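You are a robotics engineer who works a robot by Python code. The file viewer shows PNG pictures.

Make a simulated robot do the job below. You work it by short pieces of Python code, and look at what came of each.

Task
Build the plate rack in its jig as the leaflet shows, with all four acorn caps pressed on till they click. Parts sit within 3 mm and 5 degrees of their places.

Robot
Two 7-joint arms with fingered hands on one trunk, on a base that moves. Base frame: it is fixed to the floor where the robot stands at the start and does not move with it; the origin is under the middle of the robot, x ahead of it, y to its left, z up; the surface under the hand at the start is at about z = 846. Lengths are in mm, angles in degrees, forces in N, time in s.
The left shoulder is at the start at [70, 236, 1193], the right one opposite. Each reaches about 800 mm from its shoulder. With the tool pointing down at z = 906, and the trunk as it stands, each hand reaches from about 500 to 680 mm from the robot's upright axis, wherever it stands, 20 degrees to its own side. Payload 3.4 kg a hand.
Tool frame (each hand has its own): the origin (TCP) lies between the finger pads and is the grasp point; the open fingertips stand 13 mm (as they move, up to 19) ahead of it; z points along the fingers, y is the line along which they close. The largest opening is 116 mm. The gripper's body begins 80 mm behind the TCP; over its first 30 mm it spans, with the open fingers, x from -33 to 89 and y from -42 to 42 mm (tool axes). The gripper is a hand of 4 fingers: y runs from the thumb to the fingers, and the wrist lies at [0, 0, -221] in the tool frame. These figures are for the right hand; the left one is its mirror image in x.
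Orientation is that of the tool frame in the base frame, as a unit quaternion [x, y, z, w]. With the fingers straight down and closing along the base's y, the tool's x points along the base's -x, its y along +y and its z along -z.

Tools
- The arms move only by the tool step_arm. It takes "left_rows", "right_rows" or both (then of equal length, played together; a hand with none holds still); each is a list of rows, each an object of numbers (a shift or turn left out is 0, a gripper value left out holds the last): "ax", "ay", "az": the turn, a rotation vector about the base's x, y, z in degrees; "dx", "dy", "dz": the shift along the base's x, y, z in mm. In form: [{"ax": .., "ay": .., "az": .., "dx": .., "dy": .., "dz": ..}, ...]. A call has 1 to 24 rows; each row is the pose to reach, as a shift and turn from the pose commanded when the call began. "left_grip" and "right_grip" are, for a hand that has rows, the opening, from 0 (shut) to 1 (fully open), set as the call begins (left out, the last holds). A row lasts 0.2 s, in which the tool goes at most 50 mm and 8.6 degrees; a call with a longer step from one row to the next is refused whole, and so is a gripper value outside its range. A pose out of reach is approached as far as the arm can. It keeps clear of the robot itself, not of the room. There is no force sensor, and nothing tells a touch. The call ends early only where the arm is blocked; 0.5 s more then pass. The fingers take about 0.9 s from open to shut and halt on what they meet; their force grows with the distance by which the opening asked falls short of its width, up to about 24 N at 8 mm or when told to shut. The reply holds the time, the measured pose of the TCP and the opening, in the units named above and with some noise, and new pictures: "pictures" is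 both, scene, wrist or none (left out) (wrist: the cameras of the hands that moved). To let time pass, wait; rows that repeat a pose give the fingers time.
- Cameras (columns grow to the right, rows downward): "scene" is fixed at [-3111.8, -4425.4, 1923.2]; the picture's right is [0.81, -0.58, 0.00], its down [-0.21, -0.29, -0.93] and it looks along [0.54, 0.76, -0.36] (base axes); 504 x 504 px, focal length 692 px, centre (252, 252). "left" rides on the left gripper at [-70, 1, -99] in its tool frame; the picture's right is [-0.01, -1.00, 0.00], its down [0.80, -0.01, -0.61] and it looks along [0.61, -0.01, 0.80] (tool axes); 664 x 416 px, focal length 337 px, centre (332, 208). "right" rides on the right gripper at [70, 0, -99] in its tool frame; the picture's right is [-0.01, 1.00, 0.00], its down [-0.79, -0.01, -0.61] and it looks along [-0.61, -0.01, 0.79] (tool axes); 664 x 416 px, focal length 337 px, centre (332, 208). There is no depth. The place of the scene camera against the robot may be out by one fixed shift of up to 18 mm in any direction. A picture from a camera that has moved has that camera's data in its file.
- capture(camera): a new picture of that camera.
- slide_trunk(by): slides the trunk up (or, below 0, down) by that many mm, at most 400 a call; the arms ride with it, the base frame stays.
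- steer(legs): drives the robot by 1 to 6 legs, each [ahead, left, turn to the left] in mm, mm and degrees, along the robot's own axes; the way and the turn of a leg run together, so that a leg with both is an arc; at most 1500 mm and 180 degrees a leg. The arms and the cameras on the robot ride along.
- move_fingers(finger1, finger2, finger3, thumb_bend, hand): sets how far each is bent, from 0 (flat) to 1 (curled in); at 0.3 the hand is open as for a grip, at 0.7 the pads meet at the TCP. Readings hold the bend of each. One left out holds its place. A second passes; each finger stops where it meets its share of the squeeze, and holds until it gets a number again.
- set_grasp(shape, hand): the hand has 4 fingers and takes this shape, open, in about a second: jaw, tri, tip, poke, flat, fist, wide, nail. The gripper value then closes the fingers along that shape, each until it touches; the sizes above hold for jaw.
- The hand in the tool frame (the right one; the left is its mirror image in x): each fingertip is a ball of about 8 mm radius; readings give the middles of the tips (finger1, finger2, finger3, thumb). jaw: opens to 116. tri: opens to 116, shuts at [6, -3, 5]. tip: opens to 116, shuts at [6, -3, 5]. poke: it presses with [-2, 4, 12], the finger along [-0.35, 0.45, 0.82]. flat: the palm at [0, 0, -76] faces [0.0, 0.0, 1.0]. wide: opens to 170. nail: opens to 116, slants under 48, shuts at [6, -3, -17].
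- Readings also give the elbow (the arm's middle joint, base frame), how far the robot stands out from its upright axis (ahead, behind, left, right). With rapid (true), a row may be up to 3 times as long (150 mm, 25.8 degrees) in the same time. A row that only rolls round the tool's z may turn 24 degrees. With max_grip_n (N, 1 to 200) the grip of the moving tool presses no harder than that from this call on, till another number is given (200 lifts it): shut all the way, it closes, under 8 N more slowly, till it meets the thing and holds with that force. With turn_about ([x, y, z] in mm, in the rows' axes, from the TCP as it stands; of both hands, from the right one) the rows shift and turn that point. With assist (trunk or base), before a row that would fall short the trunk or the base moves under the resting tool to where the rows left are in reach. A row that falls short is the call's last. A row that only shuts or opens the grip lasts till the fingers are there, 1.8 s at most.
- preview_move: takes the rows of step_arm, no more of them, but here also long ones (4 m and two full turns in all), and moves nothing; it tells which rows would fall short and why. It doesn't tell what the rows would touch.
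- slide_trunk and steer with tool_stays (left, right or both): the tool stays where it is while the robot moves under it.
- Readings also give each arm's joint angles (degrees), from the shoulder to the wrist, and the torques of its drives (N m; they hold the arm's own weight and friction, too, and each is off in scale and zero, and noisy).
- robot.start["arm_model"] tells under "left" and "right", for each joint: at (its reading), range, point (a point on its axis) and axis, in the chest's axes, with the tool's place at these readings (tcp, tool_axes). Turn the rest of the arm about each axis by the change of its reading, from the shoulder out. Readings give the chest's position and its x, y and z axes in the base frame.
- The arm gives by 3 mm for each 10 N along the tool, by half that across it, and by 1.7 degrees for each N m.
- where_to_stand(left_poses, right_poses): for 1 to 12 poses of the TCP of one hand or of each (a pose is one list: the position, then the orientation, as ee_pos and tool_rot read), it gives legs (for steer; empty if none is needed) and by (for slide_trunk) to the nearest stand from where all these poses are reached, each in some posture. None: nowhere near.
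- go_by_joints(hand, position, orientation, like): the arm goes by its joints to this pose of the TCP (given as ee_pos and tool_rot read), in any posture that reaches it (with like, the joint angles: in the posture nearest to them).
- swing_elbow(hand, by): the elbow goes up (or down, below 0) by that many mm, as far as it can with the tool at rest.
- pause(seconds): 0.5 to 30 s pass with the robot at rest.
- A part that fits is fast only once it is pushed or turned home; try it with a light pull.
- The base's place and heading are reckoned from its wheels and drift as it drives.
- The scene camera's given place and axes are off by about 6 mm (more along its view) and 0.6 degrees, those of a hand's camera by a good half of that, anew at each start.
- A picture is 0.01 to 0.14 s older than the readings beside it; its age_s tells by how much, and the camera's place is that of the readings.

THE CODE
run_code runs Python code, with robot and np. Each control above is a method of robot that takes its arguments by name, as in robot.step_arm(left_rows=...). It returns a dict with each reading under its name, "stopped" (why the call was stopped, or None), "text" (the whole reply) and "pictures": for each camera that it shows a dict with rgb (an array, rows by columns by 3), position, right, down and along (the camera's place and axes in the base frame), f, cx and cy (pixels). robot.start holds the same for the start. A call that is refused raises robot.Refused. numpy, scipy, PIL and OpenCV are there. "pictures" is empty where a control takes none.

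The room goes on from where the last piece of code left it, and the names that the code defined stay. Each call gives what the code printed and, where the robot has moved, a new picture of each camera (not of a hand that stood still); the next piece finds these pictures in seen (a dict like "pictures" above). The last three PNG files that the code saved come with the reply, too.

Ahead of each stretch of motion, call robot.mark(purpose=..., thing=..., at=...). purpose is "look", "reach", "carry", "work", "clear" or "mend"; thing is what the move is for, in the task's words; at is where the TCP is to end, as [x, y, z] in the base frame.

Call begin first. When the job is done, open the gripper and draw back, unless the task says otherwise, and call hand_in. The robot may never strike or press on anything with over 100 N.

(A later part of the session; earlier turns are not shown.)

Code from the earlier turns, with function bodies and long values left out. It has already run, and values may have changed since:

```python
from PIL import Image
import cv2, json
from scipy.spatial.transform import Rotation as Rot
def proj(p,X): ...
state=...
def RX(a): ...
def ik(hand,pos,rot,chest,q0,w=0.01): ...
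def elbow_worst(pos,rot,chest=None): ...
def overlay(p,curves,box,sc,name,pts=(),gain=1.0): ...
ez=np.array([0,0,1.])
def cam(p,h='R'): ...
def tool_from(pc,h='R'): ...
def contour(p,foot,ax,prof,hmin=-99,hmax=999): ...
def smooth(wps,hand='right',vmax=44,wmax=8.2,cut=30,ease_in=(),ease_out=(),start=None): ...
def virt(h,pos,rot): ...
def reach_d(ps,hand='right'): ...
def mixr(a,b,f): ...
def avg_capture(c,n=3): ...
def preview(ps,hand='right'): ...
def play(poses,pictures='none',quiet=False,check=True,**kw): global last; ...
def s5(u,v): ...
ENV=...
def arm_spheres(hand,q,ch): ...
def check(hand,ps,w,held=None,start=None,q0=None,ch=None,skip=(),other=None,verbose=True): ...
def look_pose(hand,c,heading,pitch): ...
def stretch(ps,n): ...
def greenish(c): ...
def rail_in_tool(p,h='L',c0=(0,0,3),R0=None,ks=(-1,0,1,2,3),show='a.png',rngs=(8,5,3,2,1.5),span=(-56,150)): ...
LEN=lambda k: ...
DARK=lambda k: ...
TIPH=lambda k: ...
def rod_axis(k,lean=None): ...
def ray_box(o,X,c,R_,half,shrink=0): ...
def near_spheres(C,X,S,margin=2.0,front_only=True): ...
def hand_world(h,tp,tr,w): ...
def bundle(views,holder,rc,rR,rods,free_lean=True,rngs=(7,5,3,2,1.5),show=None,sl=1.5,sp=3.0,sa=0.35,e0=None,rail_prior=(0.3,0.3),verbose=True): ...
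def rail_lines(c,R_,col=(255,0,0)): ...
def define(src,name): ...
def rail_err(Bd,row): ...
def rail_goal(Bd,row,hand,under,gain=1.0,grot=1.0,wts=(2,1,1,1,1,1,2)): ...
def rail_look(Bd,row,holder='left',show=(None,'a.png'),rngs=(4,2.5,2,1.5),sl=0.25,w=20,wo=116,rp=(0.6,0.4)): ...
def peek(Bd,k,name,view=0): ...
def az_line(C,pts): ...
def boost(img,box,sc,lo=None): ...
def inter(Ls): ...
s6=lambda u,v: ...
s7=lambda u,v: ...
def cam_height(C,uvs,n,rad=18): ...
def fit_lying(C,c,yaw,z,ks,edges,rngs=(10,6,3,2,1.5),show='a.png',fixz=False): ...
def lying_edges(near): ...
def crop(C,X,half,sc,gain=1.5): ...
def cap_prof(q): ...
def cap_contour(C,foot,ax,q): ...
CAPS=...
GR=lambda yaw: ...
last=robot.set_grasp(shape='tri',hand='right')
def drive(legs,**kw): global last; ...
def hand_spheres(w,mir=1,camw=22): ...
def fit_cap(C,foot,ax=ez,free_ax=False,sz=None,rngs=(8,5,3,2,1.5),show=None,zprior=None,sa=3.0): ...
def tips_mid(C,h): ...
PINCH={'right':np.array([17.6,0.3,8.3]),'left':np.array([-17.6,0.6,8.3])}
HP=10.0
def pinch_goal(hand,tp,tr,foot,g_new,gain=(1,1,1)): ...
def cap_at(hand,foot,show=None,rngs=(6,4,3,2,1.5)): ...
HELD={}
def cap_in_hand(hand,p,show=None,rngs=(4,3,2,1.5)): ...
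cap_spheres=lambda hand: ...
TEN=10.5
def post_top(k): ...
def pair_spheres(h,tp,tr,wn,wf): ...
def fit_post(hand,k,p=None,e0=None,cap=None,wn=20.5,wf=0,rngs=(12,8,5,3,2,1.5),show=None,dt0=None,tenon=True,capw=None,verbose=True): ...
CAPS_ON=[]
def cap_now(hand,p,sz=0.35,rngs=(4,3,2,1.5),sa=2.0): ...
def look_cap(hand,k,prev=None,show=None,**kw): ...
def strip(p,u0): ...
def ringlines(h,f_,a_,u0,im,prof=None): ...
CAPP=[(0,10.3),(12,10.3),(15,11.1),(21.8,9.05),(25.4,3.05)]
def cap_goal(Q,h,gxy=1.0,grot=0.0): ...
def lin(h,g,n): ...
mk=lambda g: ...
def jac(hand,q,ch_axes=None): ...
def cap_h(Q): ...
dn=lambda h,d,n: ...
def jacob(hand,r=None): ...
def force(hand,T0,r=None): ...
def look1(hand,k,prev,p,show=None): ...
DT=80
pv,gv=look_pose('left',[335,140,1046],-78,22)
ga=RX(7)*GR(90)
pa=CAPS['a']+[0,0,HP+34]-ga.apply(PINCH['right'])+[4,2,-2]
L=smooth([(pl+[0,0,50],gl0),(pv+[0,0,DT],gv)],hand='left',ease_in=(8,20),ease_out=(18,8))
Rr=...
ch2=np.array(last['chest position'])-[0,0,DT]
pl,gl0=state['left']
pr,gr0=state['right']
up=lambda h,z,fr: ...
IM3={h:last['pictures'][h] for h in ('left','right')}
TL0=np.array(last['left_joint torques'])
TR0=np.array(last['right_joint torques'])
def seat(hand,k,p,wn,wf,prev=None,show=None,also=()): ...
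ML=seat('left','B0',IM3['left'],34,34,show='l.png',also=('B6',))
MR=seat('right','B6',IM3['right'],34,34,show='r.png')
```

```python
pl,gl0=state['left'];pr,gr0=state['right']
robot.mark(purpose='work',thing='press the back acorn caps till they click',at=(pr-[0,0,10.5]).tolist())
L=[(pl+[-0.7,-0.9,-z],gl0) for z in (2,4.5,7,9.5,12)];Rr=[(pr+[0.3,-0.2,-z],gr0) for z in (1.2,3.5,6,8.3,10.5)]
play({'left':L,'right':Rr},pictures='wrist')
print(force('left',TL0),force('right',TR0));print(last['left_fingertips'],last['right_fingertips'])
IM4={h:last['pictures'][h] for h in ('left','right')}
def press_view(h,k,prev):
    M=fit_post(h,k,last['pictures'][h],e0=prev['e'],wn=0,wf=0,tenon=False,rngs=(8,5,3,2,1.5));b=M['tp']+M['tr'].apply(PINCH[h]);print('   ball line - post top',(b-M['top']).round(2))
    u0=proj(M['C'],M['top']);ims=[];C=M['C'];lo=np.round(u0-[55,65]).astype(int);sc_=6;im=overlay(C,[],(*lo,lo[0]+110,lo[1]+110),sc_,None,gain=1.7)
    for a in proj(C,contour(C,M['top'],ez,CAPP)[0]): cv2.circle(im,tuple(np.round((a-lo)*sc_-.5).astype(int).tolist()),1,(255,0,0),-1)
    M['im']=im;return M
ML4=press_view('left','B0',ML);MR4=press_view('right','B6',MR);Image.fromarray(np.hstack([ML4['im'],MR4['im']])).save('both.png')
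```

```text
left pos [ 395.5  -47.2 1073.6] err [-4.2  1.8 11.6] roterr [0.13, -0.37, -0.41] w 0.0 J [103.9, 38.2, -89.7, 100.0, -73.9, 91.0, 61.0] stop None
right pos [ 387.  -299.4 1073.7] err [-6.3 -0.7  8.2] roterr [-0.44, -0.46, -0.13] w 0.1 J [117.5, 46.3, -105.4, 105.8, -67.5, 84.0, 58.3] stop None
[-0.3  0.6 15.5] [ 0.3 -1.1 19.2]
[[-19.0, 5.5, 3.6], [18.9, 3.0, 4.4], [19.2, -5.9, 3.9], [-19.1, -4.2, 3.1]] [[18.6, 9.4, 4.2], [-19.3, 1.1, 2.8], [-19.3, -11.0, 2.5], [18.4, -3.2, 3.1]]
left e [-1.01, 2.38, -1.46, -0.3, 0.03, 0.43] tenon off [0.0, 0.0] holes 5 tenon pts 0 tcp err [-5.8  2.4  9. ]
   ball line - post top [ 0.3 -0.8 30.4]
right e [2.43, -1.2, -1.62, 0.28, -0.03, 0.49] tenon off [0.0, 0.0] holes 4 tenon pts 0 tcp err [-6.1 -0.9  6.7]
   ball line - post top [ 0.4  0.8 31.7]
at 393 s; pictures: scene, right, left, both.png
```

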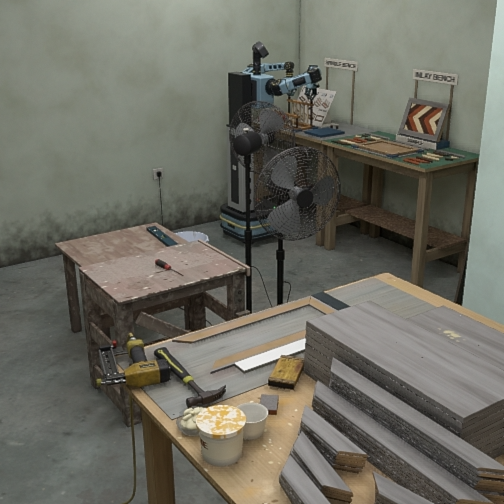

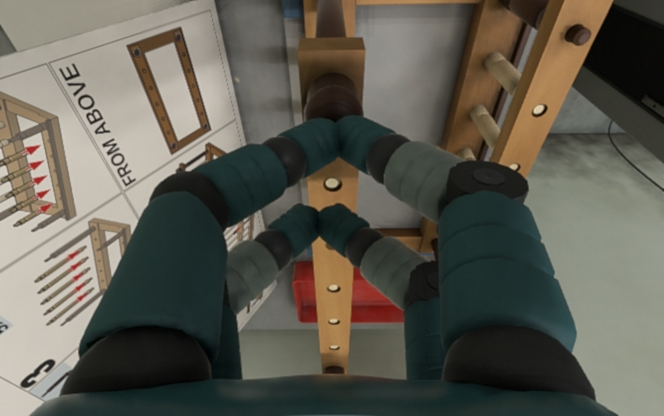

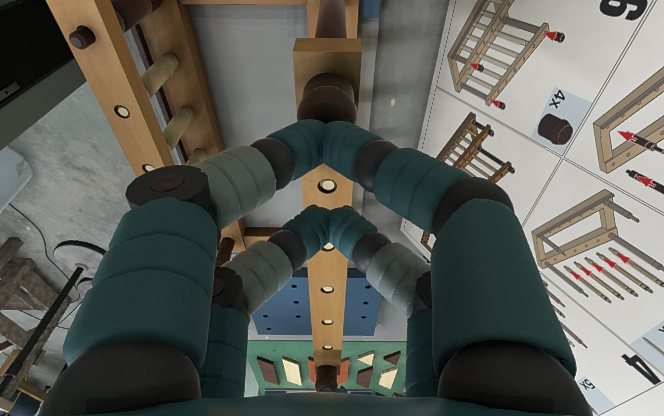

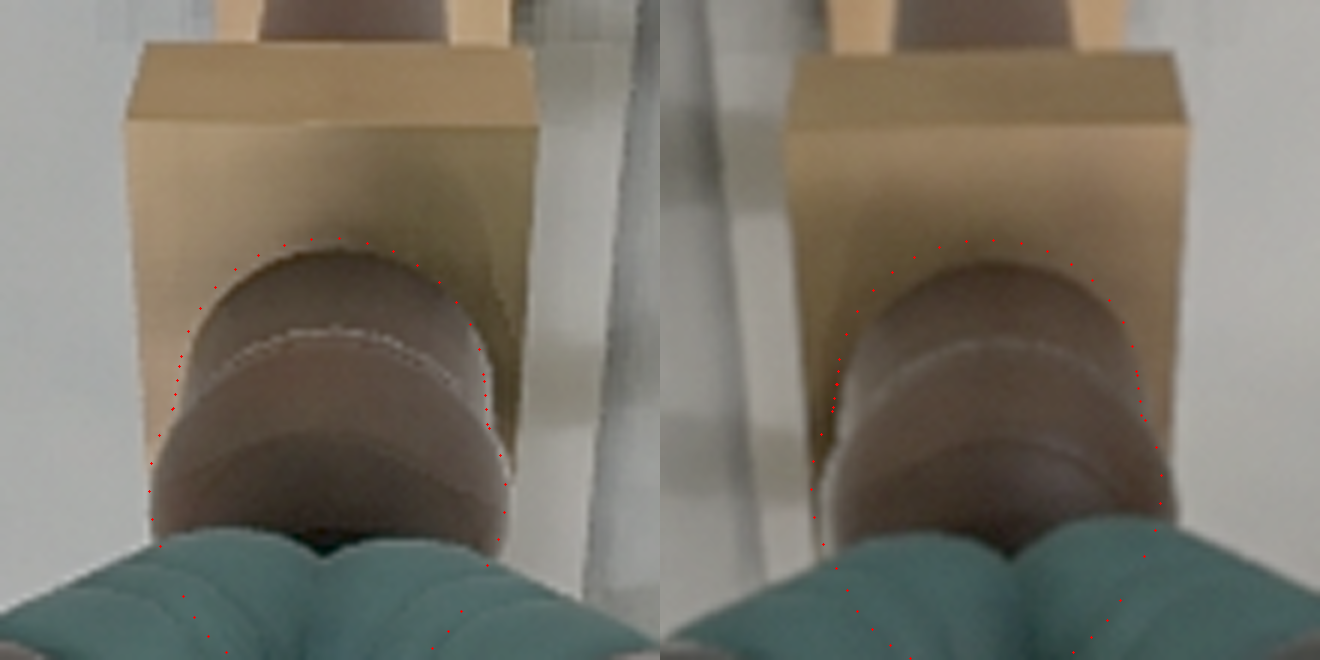

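```python
robot.mark(purpose='work',thing='press the back acorn caps till they click',at=(state['right'][0]-[0,0,5.5]).tolist())
play({'left':dn('left',6.5,3),'right':dn('right',5.5,3)},pictures='wrist')
print(force('left',TL0),force('right',TR0));print(last['left_fingertips'],last['right_fingertips'])
IM5={h:last['pictures'][h] for h in ('left','right')}
ML5=press_view('left','B0',ML4);MR5=press_view('right','B6',MR4);Image.fromarray(np.vstack([np.hstack([ML4['im'],MR4['im']]),np.hstack([ML5['im'],MR5['im']])])).save('both.png')
```

```text
left pos [ 393.2  -47.1 1072.2] err [-6.5  1.9 16.7] roterr [0.29, -0.7, -0.39] w 0.6 J [103.8, 38.3, -89.8, 100.4, -74.3, 90.8, 61.3] stop None
right pos [ 385.8 -299.9 1071.6] err [-7.5 -1.2 11.6] roterr [-0.77, -0.62, -0.06] w 0.1 J [117.4, 46.3, -105.5, 105.9, -67.9, 84.0, 58.4] stop None
[ 0.5  1.7 26.6] [-0.4 -2.1 33.1]
[[-19.3, 5.5, 2.8], [18.8, 5.3, 5.6], [19.0, -6.8, 4.3], [-18.3, -5.1, 3.5]] [[18.6, 9.4, 4.2], [-19.5, 2.2, 4.5], [-19.2, -11.1, 4.5], [18.1, -1.7, 3.4]]
left e [1.7, 2.24, -1.85, -0.34, -0.0, 0.54] tenon off [0.0, 0.0] holes 5 tenon pts 0 tcp err [-6.9  3.  14.4]
   ball line - post top [-0.8 -0.2 29.4]
right e [5.02, -0.79, -0.99, 0.23, -0.04, 0.57] tenon off [0.0, 0.0] holes 4 tenon pts 0 tcp err [-5.9 -1.  11.6]
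   ball line - post top [ 0.7  0.6 31.2]
at 394 s; pictures: scene, both.png
```

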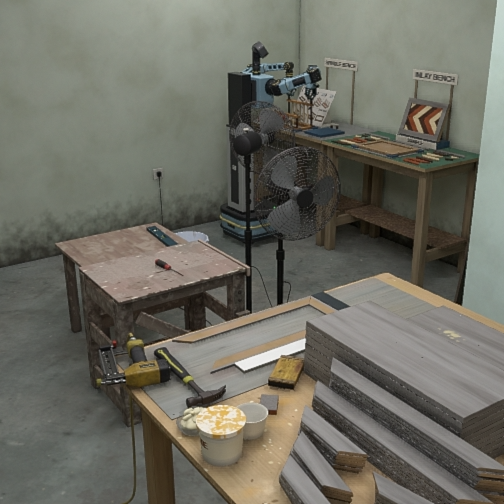

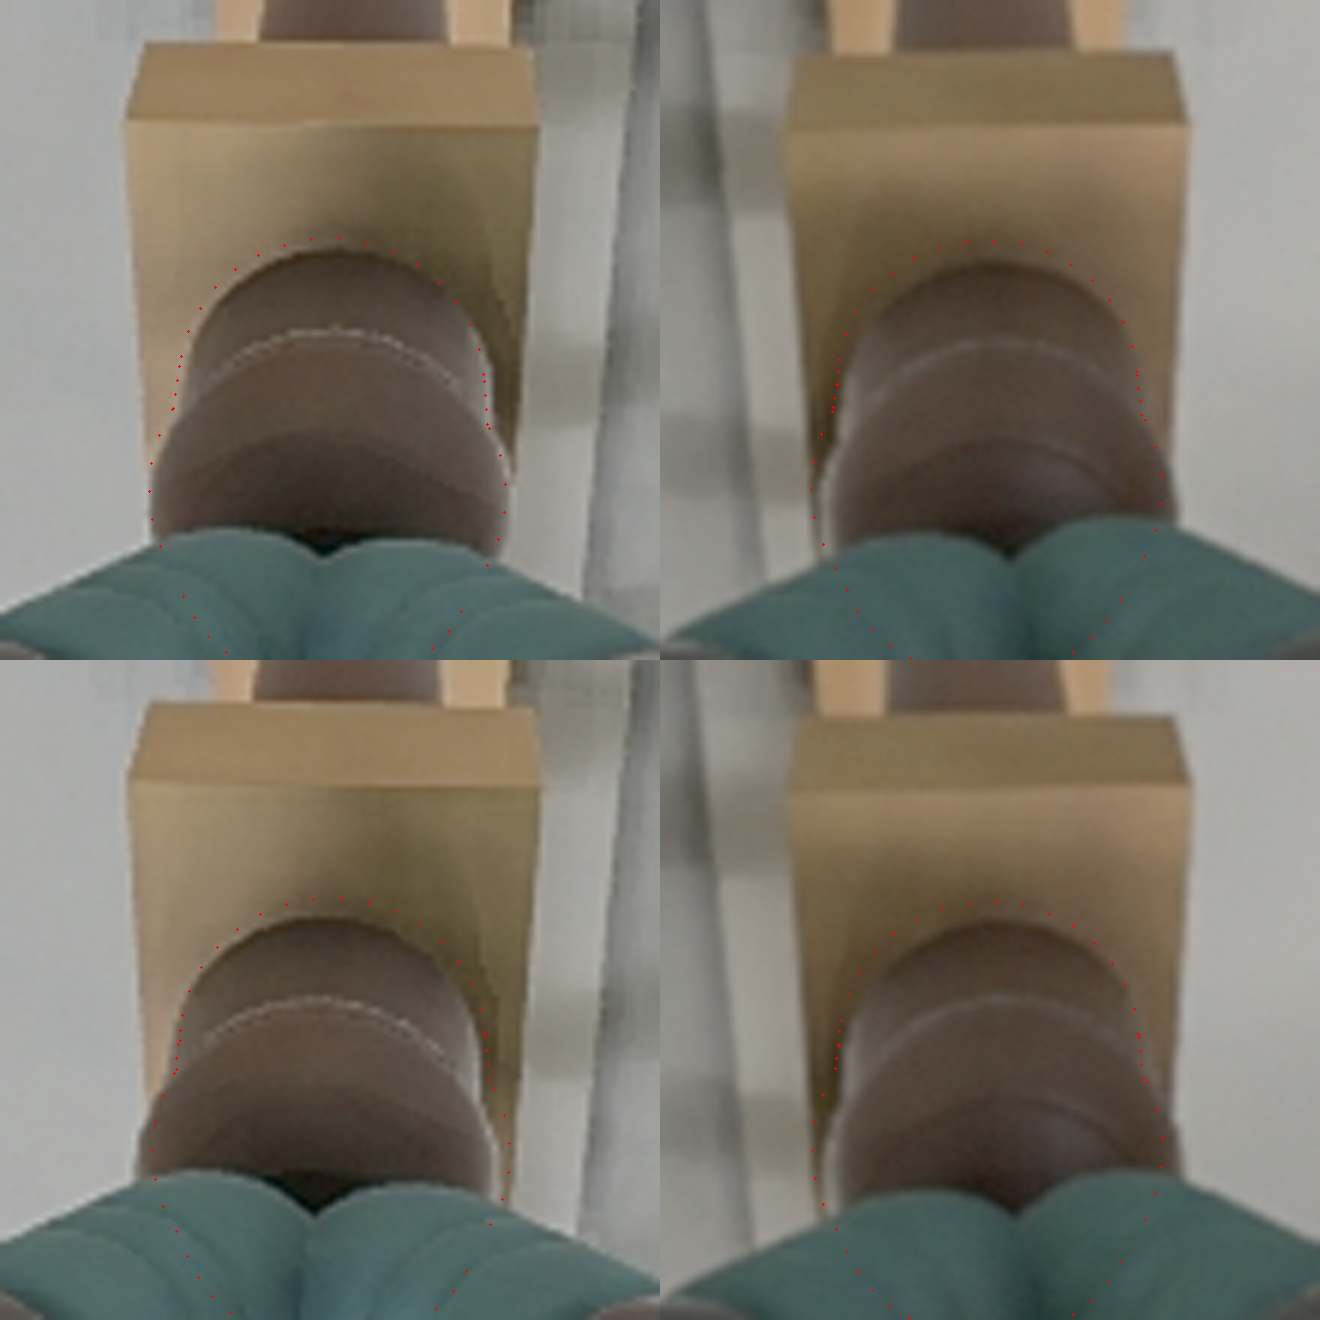

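```python
res=[]
ch1=np.array(last['chest position'])
for dz in (0,-80):
  ch=ch1+[0,0,dz]
  for az in range(20,181,10):
    for dist in (150,170,200,230):
      for pitch in (15,25,33):
        T=post_top('B0');c=T+[dist*np.cos(np.radians(az)),dist*np.sin(np.radians(az)),dist*0.17 if pitch<30 else dist*0.2]
        p,g=look_pose('left',c,az+180,pitch);ew=elbow_worst(p,g,ch)
        if ew is None or ew[0][1]>272: continue
        q,e=ik('left',p,g,ch,np.array(last['left_joint angles'],float))
        if e>1: continue
        d=check('left',[(p,g)],50,start=(p+[0,0,1],g),ch=ch,q0=q,verbose=False)
        if d>10: res.append((dz,az,dist,pitch,round(ew[0][1]),round(ew[1]),d,q.round().astype(int).tolist()))
for r_ in res: print(r_)
```

```text
(0, 20, 150, 25, 169, 532, 14.6, [88, 23, -87, 58, -70, 107, -31])
(0, 20, 150, 33, 184, 515, 26.0, [90, 26, -89, 66, -73, 100, -28])
(0, 20, 170, 15, 106, 572, 19.2, [98, 9, -118, 30, -39, 113, -48])
(0, 20, 170, 25, 149, 550, 20.1, [89, 19, -87, 48, -71, 109, -37])
(0, 20, 170, 33, 169, 533, 21.8, [91, 23, -89, 58, -74, 102, -33])
(0, 30, 150, 25, 195, 519, 17.6, [88, 29, -85, 64, -68, 103, -21])
(0, 30, 150, 33, 205, 503, 26.5, [90, 31, -89, 71, -72, 98, -19])
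(0, 30, 170, 15, 158, 556, 21.4, [88, 21, -85, 44, -62, 113, -29])
(0, 30, 170, 25, 182, 536, 27.2, [88, 26, -86, 56, -69, 105, -26])
(0, 30, 170, 33, 195, 519, 37.5, [90, 29, -89, 64, -73, 99, -23])
(0, 30, 200, 25, 150, 561, 23.7, [90, 19, -87, 41, -70, 109, -34])
(0, 30, 200, 33, 173, 544, 25.6, [91, 24, -89, 52, -73, 102, -30])
(0, 40, 150, 25, 221, 503, 18.4, [87, 34, -85, 71, -66, 99, -11])
(0, 40, 150, 33, 226, 489, 26.6, [89, 36, -88, 76, -72, 94, -8])
(0, 40, 170, 15, 199, 536, 22.7, [86, 29, -81, 56, -62, 108, -17])
(0, 40, 170, 25, 213, 518, 29.2, [88, 33, -85, 65, -67, 101, -15])
(0, 40, 170, 33, 220, 503, 39.2, [90, 34, -88, 71, -72, 96, -12])
(0, 40, 200, 15, 173, 560, 42.1, [88, 24, -81, 42, -64, 112, -25])
(0, 40, 200, 25, 196, 541, 40.5, [89, 29, -85, 54, -68, 104, -21])
(0, 40, 200, 33, 207, 526, 42.5, [91, 32, -88, 61, -72, 99, -19])
(0, 40, 230, 25, 165, 564, 25.1, [90, 22, -86, 38, -70, 108, -30])
(0, 40, 230, 33, 187, 549, 27.8, [92, 27, -89, 49, -73, 101, -26])
(0, 50, 150, 25, 244, 484, 17.0, [87, 40, -85, 78, -66, 93, -1])
(0, 50, 150, 33, 246, 472, 26.8, [90, 41, -89, 82, -71, 91, 2])
(0, 50, 170, 15, 235, 514, 22.5, [85, 38, -80, 67, -59, 101, -6])
(0, 50, 170, 25, 241, 497, 29.9, [87, 39, -85, 73, -66, 95, -4])
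(0, 50, 170, 33, 244, 485, 38.8, [90, 40, -88, 78, -71, 92, -2])
(0, 50, 200, 15, 223, 535, 45.2, [86, 35, -80, 57, -60, 105, -12])
(0, 50, 200, 25, 233, 517, 49.6, [88, 37, -85, 65, -66, 99, -10])
(0, 50, 200, 33, 239, 504, 44.1, [90, 39, -88, 71, -71, 95, -7])
(0, 50, 230, 15, 202, 556, 58.8, [88, 30, -80, 44, -62, 110, -19])
(0, 50, 230, 25, 220, 539, 49.4, [89, 34, -85, 55, -67, 102, -16])
(0, 50, 230, 33, 229, 525, 44.9, [91, 37, -88, 62, -72, 98, -13])
(0, 60, 150, 25, 266, 464, 15.6, [87, 46, -85, 85, -65, 88, 9])
(0, 60, 150, 33, 264, 454, 19.3, [90, 45, -89, 88, -71, 87, 13])
(0, 60, 170, 15, 266, 488, 18.9, [84, 45, -80, 77, -58, 93, 3])
(0, 60, 170, 25, 266, 474, 17.4, [87, 46, -85, 82, -65, 90, 6])
(0, 60, 170, 33, 266, 464, 17.8, [90, 46, -89, 85, -71, 88, 9])
(0, 60, 200, 15, 262, 506, 22.3, [85, 45, -80, 70, -58, 97, -1])
(0, 60, 200, 25, 265, 491, 18.6, [88, 46, -85, 76, -65, 93, 1])
(0, 60, 200, 33, 266, 480, 17.4, [91, 46, -88, 80, -71, 91, 4])
(0, 60, 230, 15, 255, 525, 29.0, [86, 43, -80, 62, -59, 101, -6])
(0, 60, 230, 25, 261, 509, 22.6, [89, 45, -85, 69, -65, 96, -4])
(0, 60, 230, 33, 264, 498, 19.6, [91, 45, -88, 73, -71, 94, -1])
(0, 180, 150, 33, 268, 292, 14.6, [71, 44, -71, 131, -116, 100, 170])
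(0, 180, 170, 33, 271, 274, 30.9, [62, 42, -62, 135, -119, 108, 170])
(-80, 20, 150, 25, 162, 539, 14.6, [98, 21, -89, 55, -62, 113, -30])
(-80, 20, 150, 33, 177, 522, 26.0, [97, 25, -85, 63, -70, 109, -27])
(-80, 20, 170, 25, 138, 557, 20.1, [102, 16, -98, 44, -57, 113, -37])
(-80, 20, 170, 33, 160, 540, 21.8, [98, 21, -86, 54, -72, 111, -32])
(-80, 30, 150, 25, 188, 526, 17.6, [94, 27, -82, 61, -65, 111, -18])
(-80, 30, 150, 33, 199, 510, 26.5, [96, 29, -84, 68, -69, 106, -16])
(-80, 30, 170, 15, 146, 562, 21.4, [109, 16, -120, 40, -30, 113, -35])
(-80, 30, 170, 25, 173, 542, 27.2, [96, 24, -84, 53, -65, 113, -23])
(-80, 30, 170, 33, 187, 527, 37.5, [97, 27, -85, 61, -70, 108, -21])
(-80, 30, 200, 25, 134, 568, 23.7, [103, 16, -102, 35, -54, 113, -36])
(-80, 30, 200, 33, 161, 552, 25.6, [98, 21, -86, 47, -72, 111, -30])
(-80, 40, 150, 25, 214, 510, 18.4, [94, 33, -81, 68, -63, 107, -7])
(-80, 40, 150, 33, 220, 496, 26.6, [96, 34, -84, 74, -68, 103, -6])
(-80, 40, 170, 15, 191, 543, 22.7, [97, 28, -85, 52, -53, 113, -14])
(-80, 40, 170, 25, 205, 525, 29.2, [95, 31, -81, 62, -64, 109, -11])
(-80, 40, 170, 33, 213, 511, 39.2, [97, 33, -84, 68, -69, 105, -10])
(-80, 40, 200, 15, 157, 567, 42.1, [107, 19, -116, 36, -32, 113, -30])
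(-80, 40, 200, 25, 185, 548, 40.5, [96, 26, -82, 49, -66, 112, -19])
(-80, 40, 200, 33, 198, 534, 42.5, [98, 29, -85, 57, -70, 108, -17])
(-80, 40, 230, 25, 144, 572, 25.1, [103, 18, -101, 30, -55, 113, -32])
(-80, 40, 230, 33, 172, 558, 27.8, [99, 24, -87, 43, -72, 110, -26])
(-80, 50, 150, 25, 239, 491, 17.0, [94, 39, -81, 76, -62, 102, 3])
(-80, 50, 150, 33, 241, 480, 26.8, [96, 39, -84, 80, -67, 100, 5])
(-80, 50, 170, 15, 228, 520, 22.5, [92, 36, -76, 64, -57, 109, -1])
(-80, 50, 170, 25, 235, 505, 29.9, [94, 38, -81, 70, -63, 104, 0])
(-80, 50, 170, 33, 238, 493, 40.5, [97, 39, -84, 75, -68, 101, 1])
(-80, 50, 200, 15, 214, 542, 45.2, [93, 32, -77, 53, -59, 113, -7])
(-80, 50, 200, 25, 225, 525, 51.4, [95, 35, -81, 62, -64, 107, -6])
(-80, 50, 200, 33, 231, 513, 52.2, [97, 37, -85, 67, -69, 104, -5])
(-80, 50, 230, 15, 187, 564, 58.8, [103, 27, -100, 38, -45, 113, -20])
(-80, 50, 230, 25, 209, 547, 49.4, [97, 32, -82, 50, -66, 111, -14])
(-80, 50, 230, 33, 219, 534, 44.9, [98, 34, -85, 57, -70, 107, -12])
(-80, 60, 150, 25, 261, 471, 15.6, [94, 44, -81, 83, -61, 97, 13])
(-80, 60, 150, 33, 259, 462, 24.7, [97, 44, -84, 86, -67, 96, 15])
(-80, 60, 170, 15, 260, 495, 21.0, [91, 44, -77, 74, -55, 101, 9])
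(-80, 60, 170, 25, 261, 482, 23.6, [94, 44, -81, 79, -62, 99, 10])
(-80, 60, 170, 33, 260, 472, 23.8, [97, 44, -84, 82, -67, 98, 12])
(-80, 60, 200, 15, 255, 514, 30.0, [92, 42, -77, 67, -56, 105, 4])
(-80, 60, 200, 25, 259, 499, 25.7, [95, 44, -81, 73, -62, 102, 5])
(-80, 60, 200, 33, 259, 489, 24.5, [98, 44, -84, 76, -67, 100, 7])
(-80, 60, 230, 15, 246, 533, 38.5, [94, 40, -77, 58, -57, 109, -1])
(-80, 60, 230, 25, 253, 518, 31.1, [96, 42, -81, 65, -63, 105, 0])
(-80, 60, 230, 33, 256, 507, 28.0, [98, 43, -85, 69, -68, 103, 1])
(-80, 180, 150, 33, 266, 304, 14.6, [142, 38, -123, 128, -77, 66, 170])
(-80, 180, 170, 33, 269, 288, 33.3, [151, 35, -129, 132, -70, 60, 170])
at 394 s; pictures: none, as the robot has not moved
```

```python
T=post_top('B0');az,dist=47,175;c=T+[dist*np.cos(np.radians(az)),dist*np.sin(np.radians(az)),27]
pv,gv=look_pose('left',c,-124,25);pv=pv+[5,-2,-4];print(c,pv,elbow_worst(pv,gv))
pl,gl0=state['left'];pr,gr0=state['right']
L=smooth([(np.r_[pl[:2],1092],gl0),(pv+[-8,-8,85],mixr(gl0,gv,0.75)),(pv,gv)],hand='left',ease_in=(10,20),ease_out=(18,8))
Rr=smooth([(np.r_[pr[:2],1095],gr0),(np.array([450,-368,1070.]),ga),(pa+[-12,-4,60],ga),(pa,ga)],hand='right',ease_in=(10,20),ease_out=(22,10))
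check('left',L[2:],80,start=L[1]);print([elbow_worst(*x)[0].round()[1] for x in L]);check('right',Rr[2:],36,start=Rr[1]);print(reach_d(Rr),reach_d(L,'left'))
print(len(L),len(Rr),preview(L,'left'),preview(Rr,'right'))
```

```text
[ 512.6   98.8 1057.1] [457.8   8.7 997.7] (array([ 242. ,  225.2, 1194.1]), np.float64(512.6616908162225))
left 7 rows; ik err 0.0 q [87.0, 36.0, -85.0, 67.0, -66.0, 93.0, -1.0] 
   [(('hand', 'railB'), (15.9, [455, 6, 1031])), (('hand', 'capB0'), (16.4, [452, 3, 1060])), (('hand', 'B0'), (28.4, [453, 4, 1045])), (('hand', 'leaflet'), (46.6, [458, 9, 998])), (('arm', 'wallL'), (47.7, [426, -23, 1087]))]
[np.float64(227.0), np.float64(225.0), np.float64(231.0), np.float64(236.0), np.float64(234.0), np.float64(231.0), np.float64(229.0), np.float64(227.0), np.float64(225.0)]
right 9 rows; ik err 0.0 q [90.0, 27.0, -109.0, 51.0, -71.0, 72.0, 21.0] 
   [(('hand', 'capB6'), (10.3, [433, -347, 1078])), (('hand', 'capa'), (11.8, [541, -367, 890])), (('hand', 'leaflet'), (16.2, [541, -367, 890])), (('hand', 'B6'), (29.1, [428, -341, 1080])), (('hand', 'railB'), (29.8, [446, -359, 1067]))]
(406, 546) (427, 513)
9 11 True True
at 394 s; pictures: scene
```

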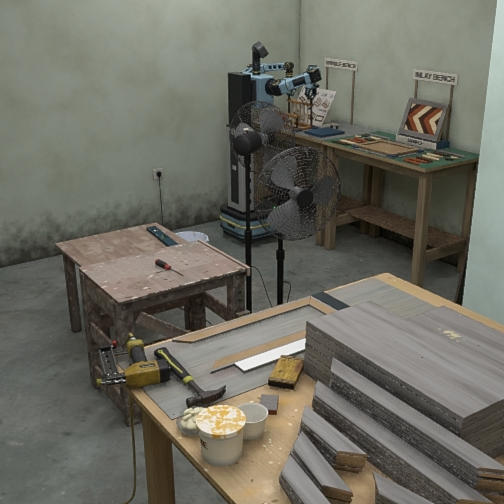

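```python
robot.mark(purpose='clear',thing='back acorn caps',at=[pr[0],pr[1],1092.0])
play({'left':up('left',1090,(0.4,1)),'right':up('right',1092,(0.4,1))},quiet=True)
pl,gl0=state['left'];pr,gr0=state['right']
L=smooth([(pv+[0,0,90],mixr(gl0,gv,0.75)),(pv+[3,3,0],gv)],hand='left',ease_in=(15,),ease_out=(18,8))
Rr=smooth([(np.array([462,-368,1088.]),ga),(pa+[-12,-4,60],ga),(pa,ga)],hand='right',ease_in=(15,),ease_out=(22,10))
check('left',L,80);check('right',Rr,36);n=max(len(L),len(Rr))
robot.mark(purpose='reach',thing='third acorn cap',at=pa.tolist())
play({'left':stretch(L,n),'right':stretch(Rr,n)},left_grip=0.7,right_grip=36/116,pictures='wrist',max_grip_n=6)
```

```text
left 8 rows; ik err 0.0 q [87.0, 37.0, -85.0, 69.0, -66.0, 93.0, -1.0] 
   [(('hand', 'capB0'), (18.9, [416, -33, 1089])), (('hand', 'railB'), (21.2, [460, 11, 1030])), (('hand', 'B0'), (34.0, [460, 11, 1012])), (('arm', 'wallL'), (43.3, [436, -13, 1089])), (('hand', 'leaflet'), (44.1, [461, 12, 998]))]
right 10 rows; ik err 0.0 q [90.0, 29.0, -110.0, 55.0, -72.0, 72.0, 22.0] 
   [(('hand', 'capa'), (11.8, [541, -367, 890])), (('hand', 'leaflet'), (16.2, [541, -367, 890])), (('hand', 'capB6'), (16.6, [409, -315, 1091])), (('hand', 'table'), (33.3, [541, -367, 890])), (('hand', 'B6'), (34.3, [404, -309, 1091]))]
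left pos [ 459.    14.2 1001.3] err [-1.8  2.5  3.6] roterr [-0.27, 0.12, 0.15] w 80.5 J [87.0, 39.2, -84.2, 71.5, -65.8, 93.3, -0.1] stop None
right pos [ 535.7 -363.   890.1] err [-5.3  3.6 -0.3] roterr [-0.03, 0.33, -0.14] w 35.2 J [90.7, 29.9, -109.1, 58.5, -72.8, 71.4, 24.9] stop None
at 398 s; pictures: scene, right, left
```

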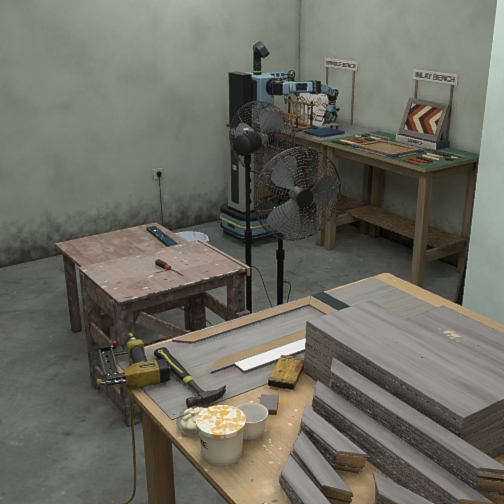

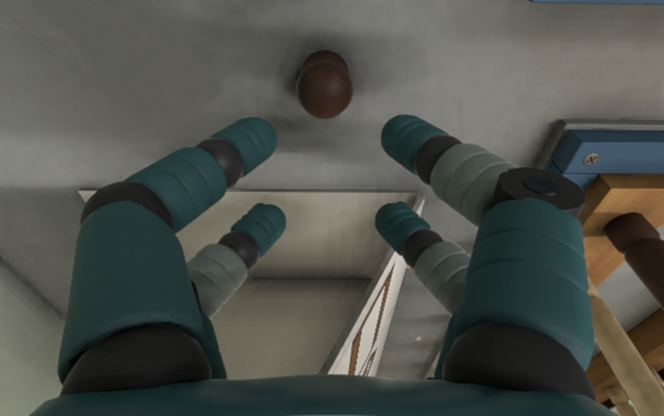

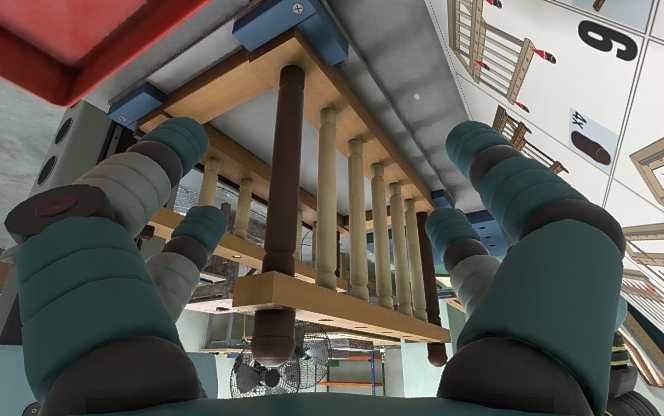

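```python
PS=avg_capture('left',6)
def crop(p,box,sc,gain=1.6,flip=True):
    im=np.clip(255*(np.asarray(p['rgb'],float)/255)**(1/gain),0,255).astype(np.uint8);im=Image.fromarray(im).crop(box).resize(((box[2]-box[0])*sc,(box[3]-box[1])*sc),Image.BICUBIC)
    return np.array(im.rotate(180) if flip else im)
Image.fromarray(np.hstack([crop(PS,(225,250,325,380),7),crop(PS,(415,320,465,385),14)])).save('both.png')
Image.fromarray(crop(PS,(215,20,345,120),9)).save('l.png')
```

```text
at 398 s; pictures: both.png, l.png
```

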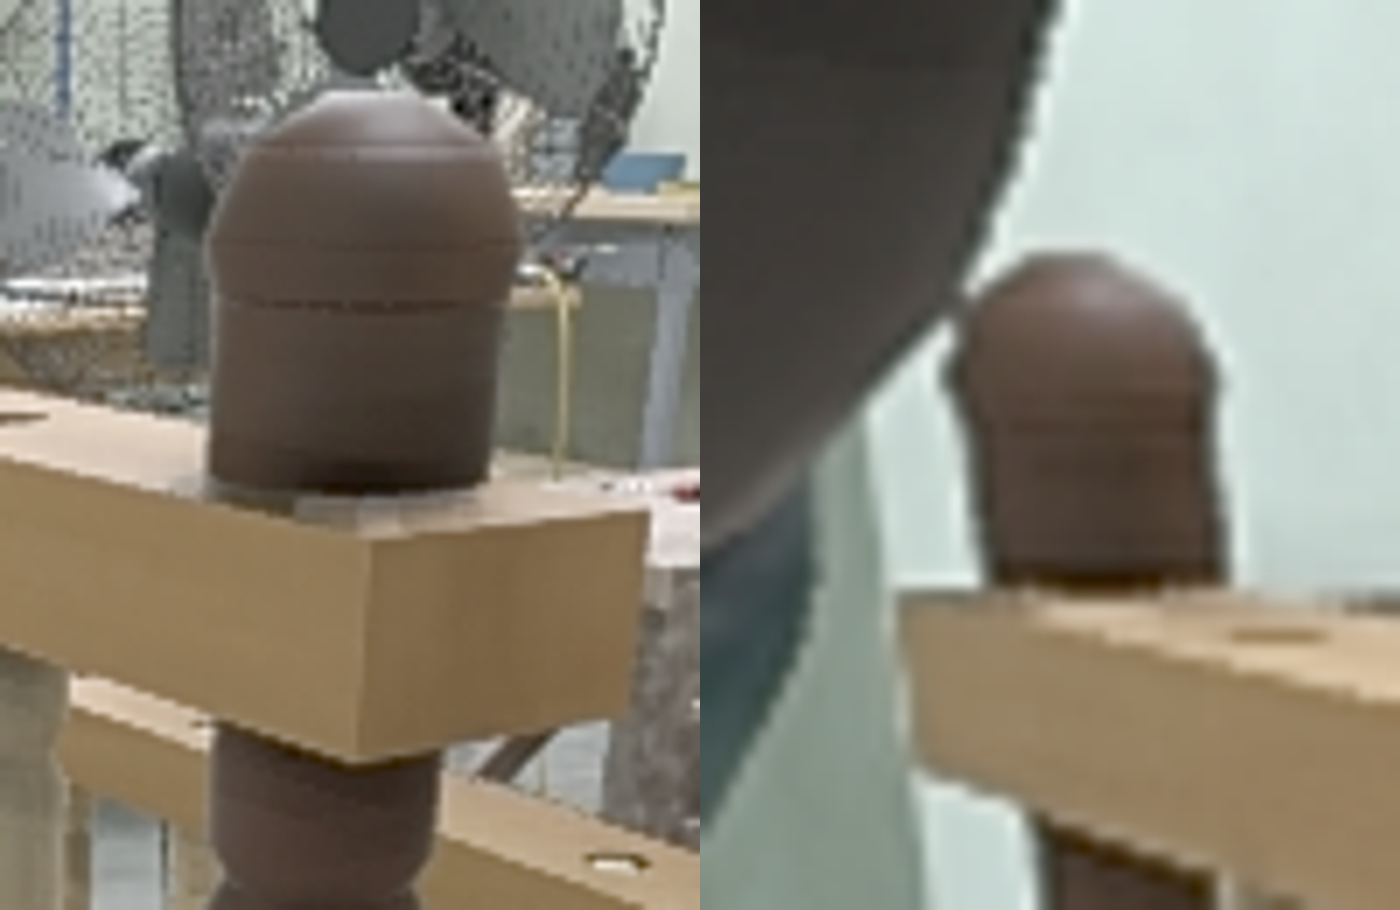

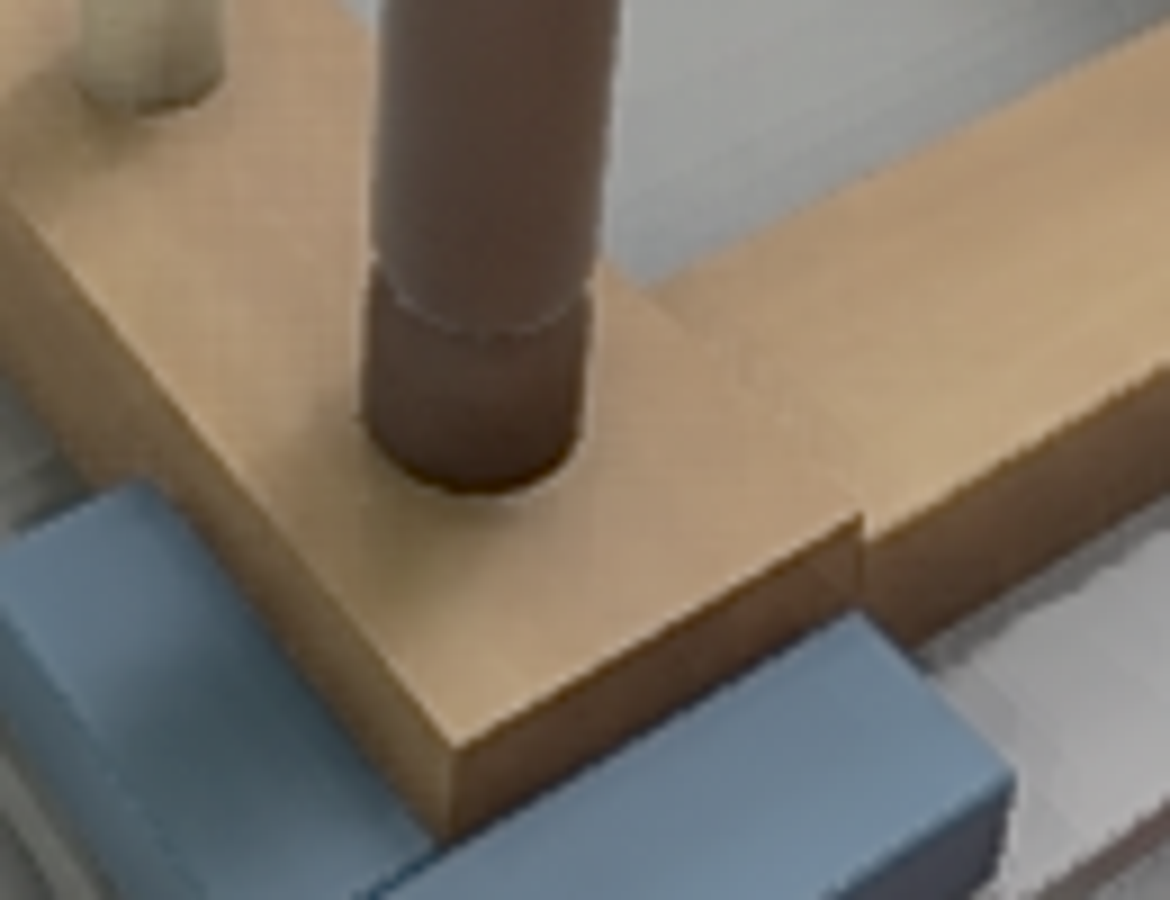

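```python
pA=avg_capture('right',4);C=cam(pA,'R');tp,tr=tool_from(C,'R')
f_,a_=fit_cap(C,CAPS['a'],rngs=(14,10,6,3,2,1.5),zprior=lambda f:[(f[2]-838.7)/1.0],show='r.png');print(f_,tp,tp-state['right'][0]);CAPS['a']=f_
g=pinch_goal('right',tp,tr,f_,ga);print(g[0],g[0]-state['right'][0])
check('right',[g],36,skip=('capa',))
```

```text
[ 537.  -384.9  838.4] [ 535.4 -364.3  891.3] [-5.6  2.3  0.9]
[ 543.  -370.7  857.9] [  2.   -4.1 -32.5]
right 1 rows; ik err 0.0 q [86.0, 27.0, -109.0, 51.0, -72.0, 69.0, 20.0] 
   [(('hand', 'table'), (0.8, [543, -371, 858])), (('hand', 'leaflet'), (17.1, [541, -367, 884])), (('hand', 'foot'), (21.6, [543, -371, 858])), (('hand', 'capb'), (29.4, [543, -371, 858])), (('hand', 'stand'), (33.3, [543, -371, 858]))]
at 398 s; pictures: r.png
```

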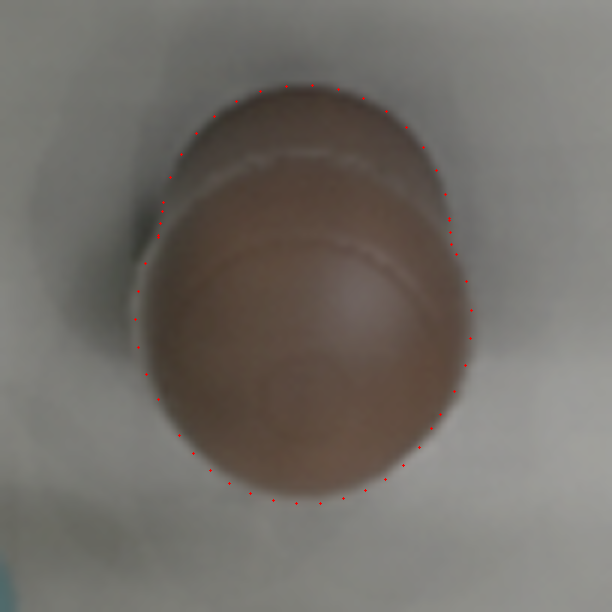

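```python
g=(g[0]+[0,0,0.7],g[1]);robot.mark(purpose='reach',thing='third acorn cap',at=g[0].tolist())
p0=state['right'][0];d=g[0]-p0
play({'right':[(p0+d*[a,a,b],ga) for a,b in ((0.7,0.35),(1,0.75),(1,0.94),(1,1))]})
tp,tr,f_,d=cap_at('right',CAPS['a'],'r.png')
```

```text
right pos [ 537.8 -369.1  859.5] err [-5.2  1.6  0.9] roterr [-0.03, 0.33, -0.14] w 35.2 J [86.8, 28.5, -109.1, 54.3, -73.2, 68.8, 22.3] stop None
right foot [ 537.1 -386.2  838.3] off the pinch (tool) [-2.27, 0.08, 0.66]
at 399 s; pictures: scene, right, r.png
```

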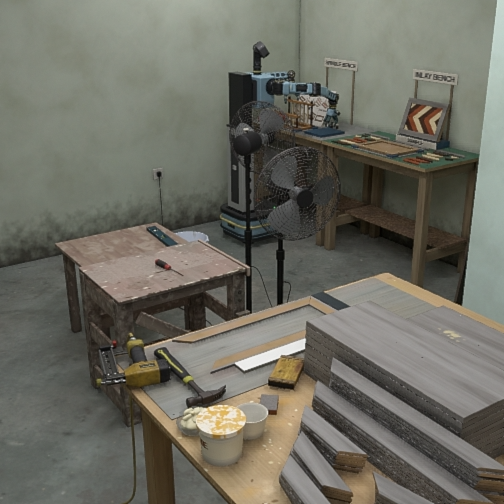

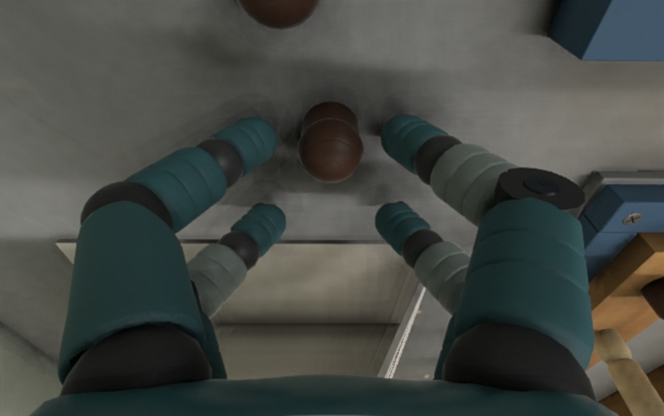

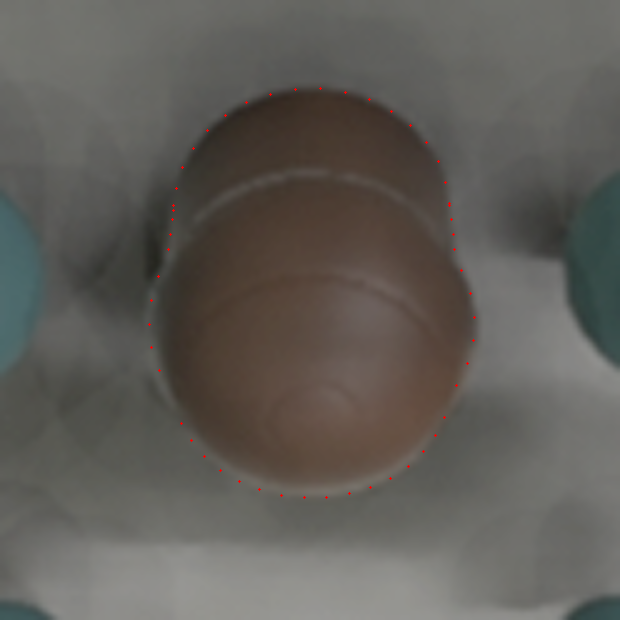

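```python
g=pinch_goal('right',tp,tr,f_,ga,gain=(0,0.85,0));robot.mark(purpose='reach',thing='third acorn cap',at=g[0].tolist())
play({'right':[g]})
tp,tr,f_,d=cap_at('right',f_,'r.png')
```

```text
right pos [ 537.9 -367.4  857.6] err [-5.1  1.3 -1. ] roterr [-0.03, 0.33, -0.14] w 35.2 J [86.7, 28.2, -109.1, 54.0, -73.1, 68.8, 22.3] stop None
right foot [ 535.7 -384.6  838.9] off the pinch (tool) [-0.95, 0.94, 0.09]
at 401 s; pictures: scene, r.png
```

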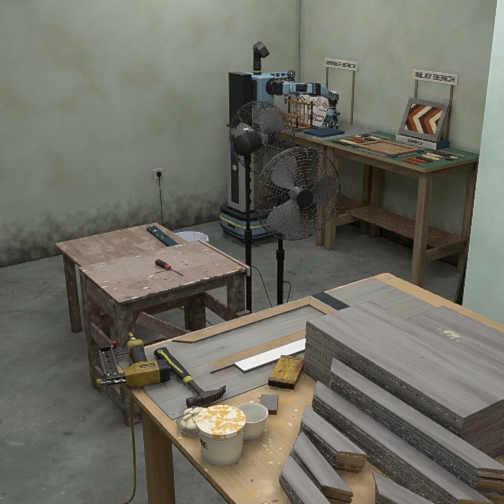

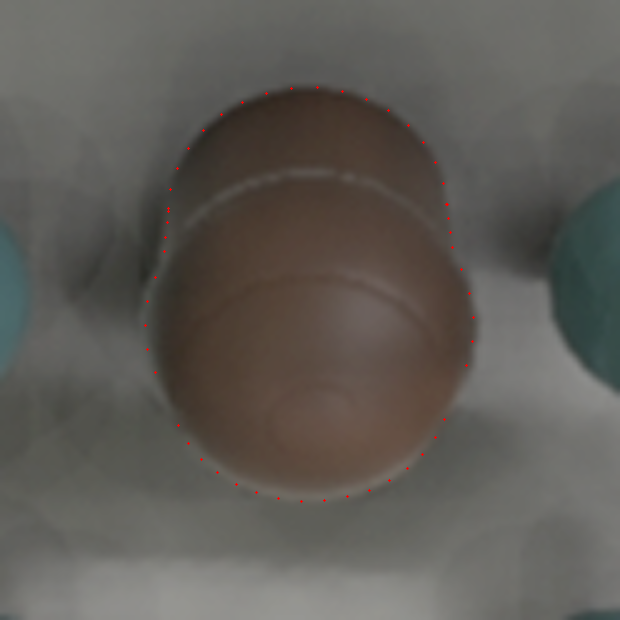

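```python
p0=state['right'][0]+[-0.4,0.5,0];robot.mark(purpose='reach',thing='third acorn cap',at=p0.tolist())
play({'right':[(p0,ga)]*5},right_grip=0,max_grip_n=6)
ax=tr.inv().apply(ez);HELD['right']={'f':PINCH['right']+[d[0]+0.4,0.3,d[2]]-HP*ax,'a':ax}
p=avg_capture('right',2);f1,a1=cap_now('right',p);print(HELD['right'],f1,np.degrees(a1-ax),last['right_fingertips'])
Image.fromarray(crop(p,(252,80,412,240),5,flip=False)).save('r.png')
```

```text
right pos [ 537.9 -367.8  858.3] err [-4.7  0.4 -0.3] roterr [-0.03, 0.33, -0.14] w 11.7 J [86.8, 28.4, -109.1, 54.6, -73.2, 68.7, 22.6] stop None
{'f': array([18.4,  0.6, 18.3]), 'a': array([-0.1,  0. , -1. ])} [17.9  1.4 18.3] [ 0.7  1.  -0.1] [[18.8, 17.5, 4.0], [-18.9, 6.2, 4.1], [-19.0, -5.3, 3.9], [18.7, -13.9, 4.3]]
at 403 s; pictures: scene, right, r.png
```

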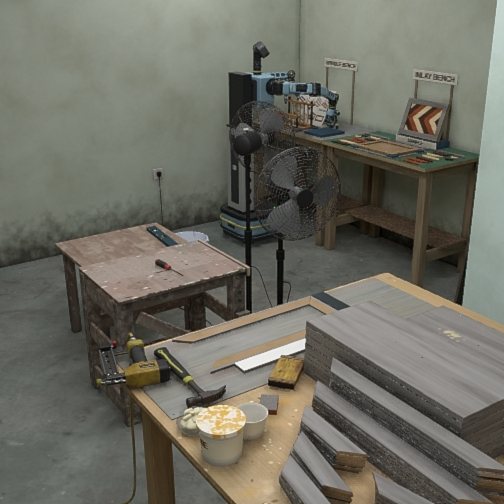

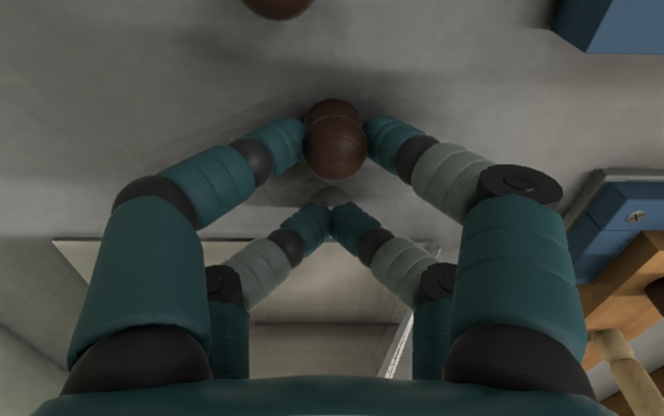

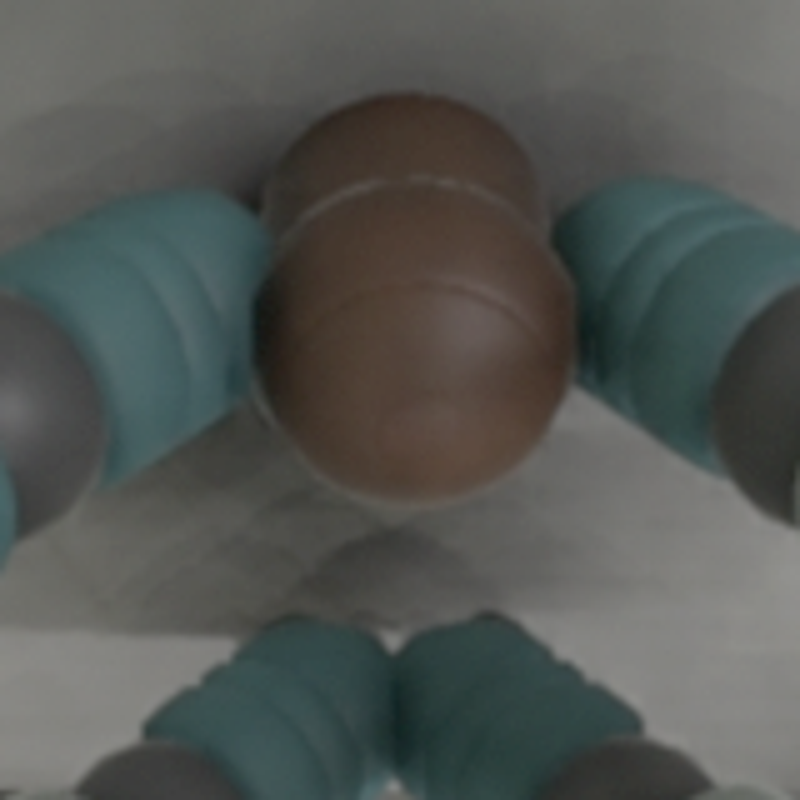

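```python
HELD['right']['f']=np.array([18.0,1.2,18.3]);ENV.pop('capa',None)
pr=state['right'][0];hov=post_top('F0')+[0,0,TEN+22]-ga.apply(HELD['right']['f'])+[5,1,-1]
Rr=smooth([(pr+[-3,-6,50],ga),(np.array([505,-380,1060.]),ga),(np.array([450,-335,1112.]),ga),(np.array([330,-170,1108.]),ga),(hov+[0,-12,35],ga),(hov,ga)],cut=50,ease_in=(8,18,30),ease_out=(25,14,6))
pv2,gv2=look_pose('left',[494,92,1000],-146,25);pv2=pv2+[2,-2,-4];print(pv2,elbow_worst(pv2,gv2))
L=smooth([(pv2+[4,2,25],mixr(state['left'][1],gv2,0.6)),(pv2,gv2)],hand='left',vmax=20,wmax=5,ease_in=(8,),ease_out=(6,))
check('left',L,70);oth=np.vstack([arm_spheres('left',check.Q[-1],np.array(last['chest position'])),np.c_[pv2+gv2.apply(hand_spheres(70,-1)[:,:3]),hand_spheres(70,-1)[:,3]]])
check('right',Rr[1:],20,start=Rr[0],held=cap_spheres('right'),other=oth);print(reach_d(Rr),len(Rr),len(L),preview(Rr),preview(L,'left'))
Cv=virt('L',pv2,gv2);print([ (k,proj(Cv,post_top(k)).round()) for k in ('F0','B0','F6','B6')])
```

```text
[407.5  30.8 940.6] (array([ 235.9,  246.8, 1168. ]), np.float64(483.9993979932172))
left 7 rows; ik err 0.0 q [81.0, 41.0, -88.0, 78.0, -70.0, 95.0, -19.0] 
   [(('hand', 'B0'), (6.1, [408, 31, 941])), (('hand', 'railB'), (22.9, [408, 31, 945])), (('arm', 'wallL'), (27.2, [416, 30, 968])), (('hand', 'capB0'), (33.3, [410, 32, 957])), (('hand', 'B1'), (48.8, [408, 31, 941]))]
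right 19 rows; ik err 0.0 q [114.0, -5.0, -102.0, 97.0, -68.0, 67.0, 96.0] 
   [(('held', 'table'), (10.6, [542, -370, 872])), (('hand', 'table'), (15.4, [542, -370, 872])), (('held', 'F0'), (17.7, [260, -9, 1006])), (('hand', 'leaflet'), (19.9, [542, -370, 872])), (('hand', 'F0'), (24.2, [260, -9, 1006]))]
(391, 542) 20 7 True True
[('F0', array([277., 308.])), ('B0', array([441., 472.])), ('F6', array([488., 330.])), ('B6', array([666., 415.]))]
at 403 s; pictures: scene
```

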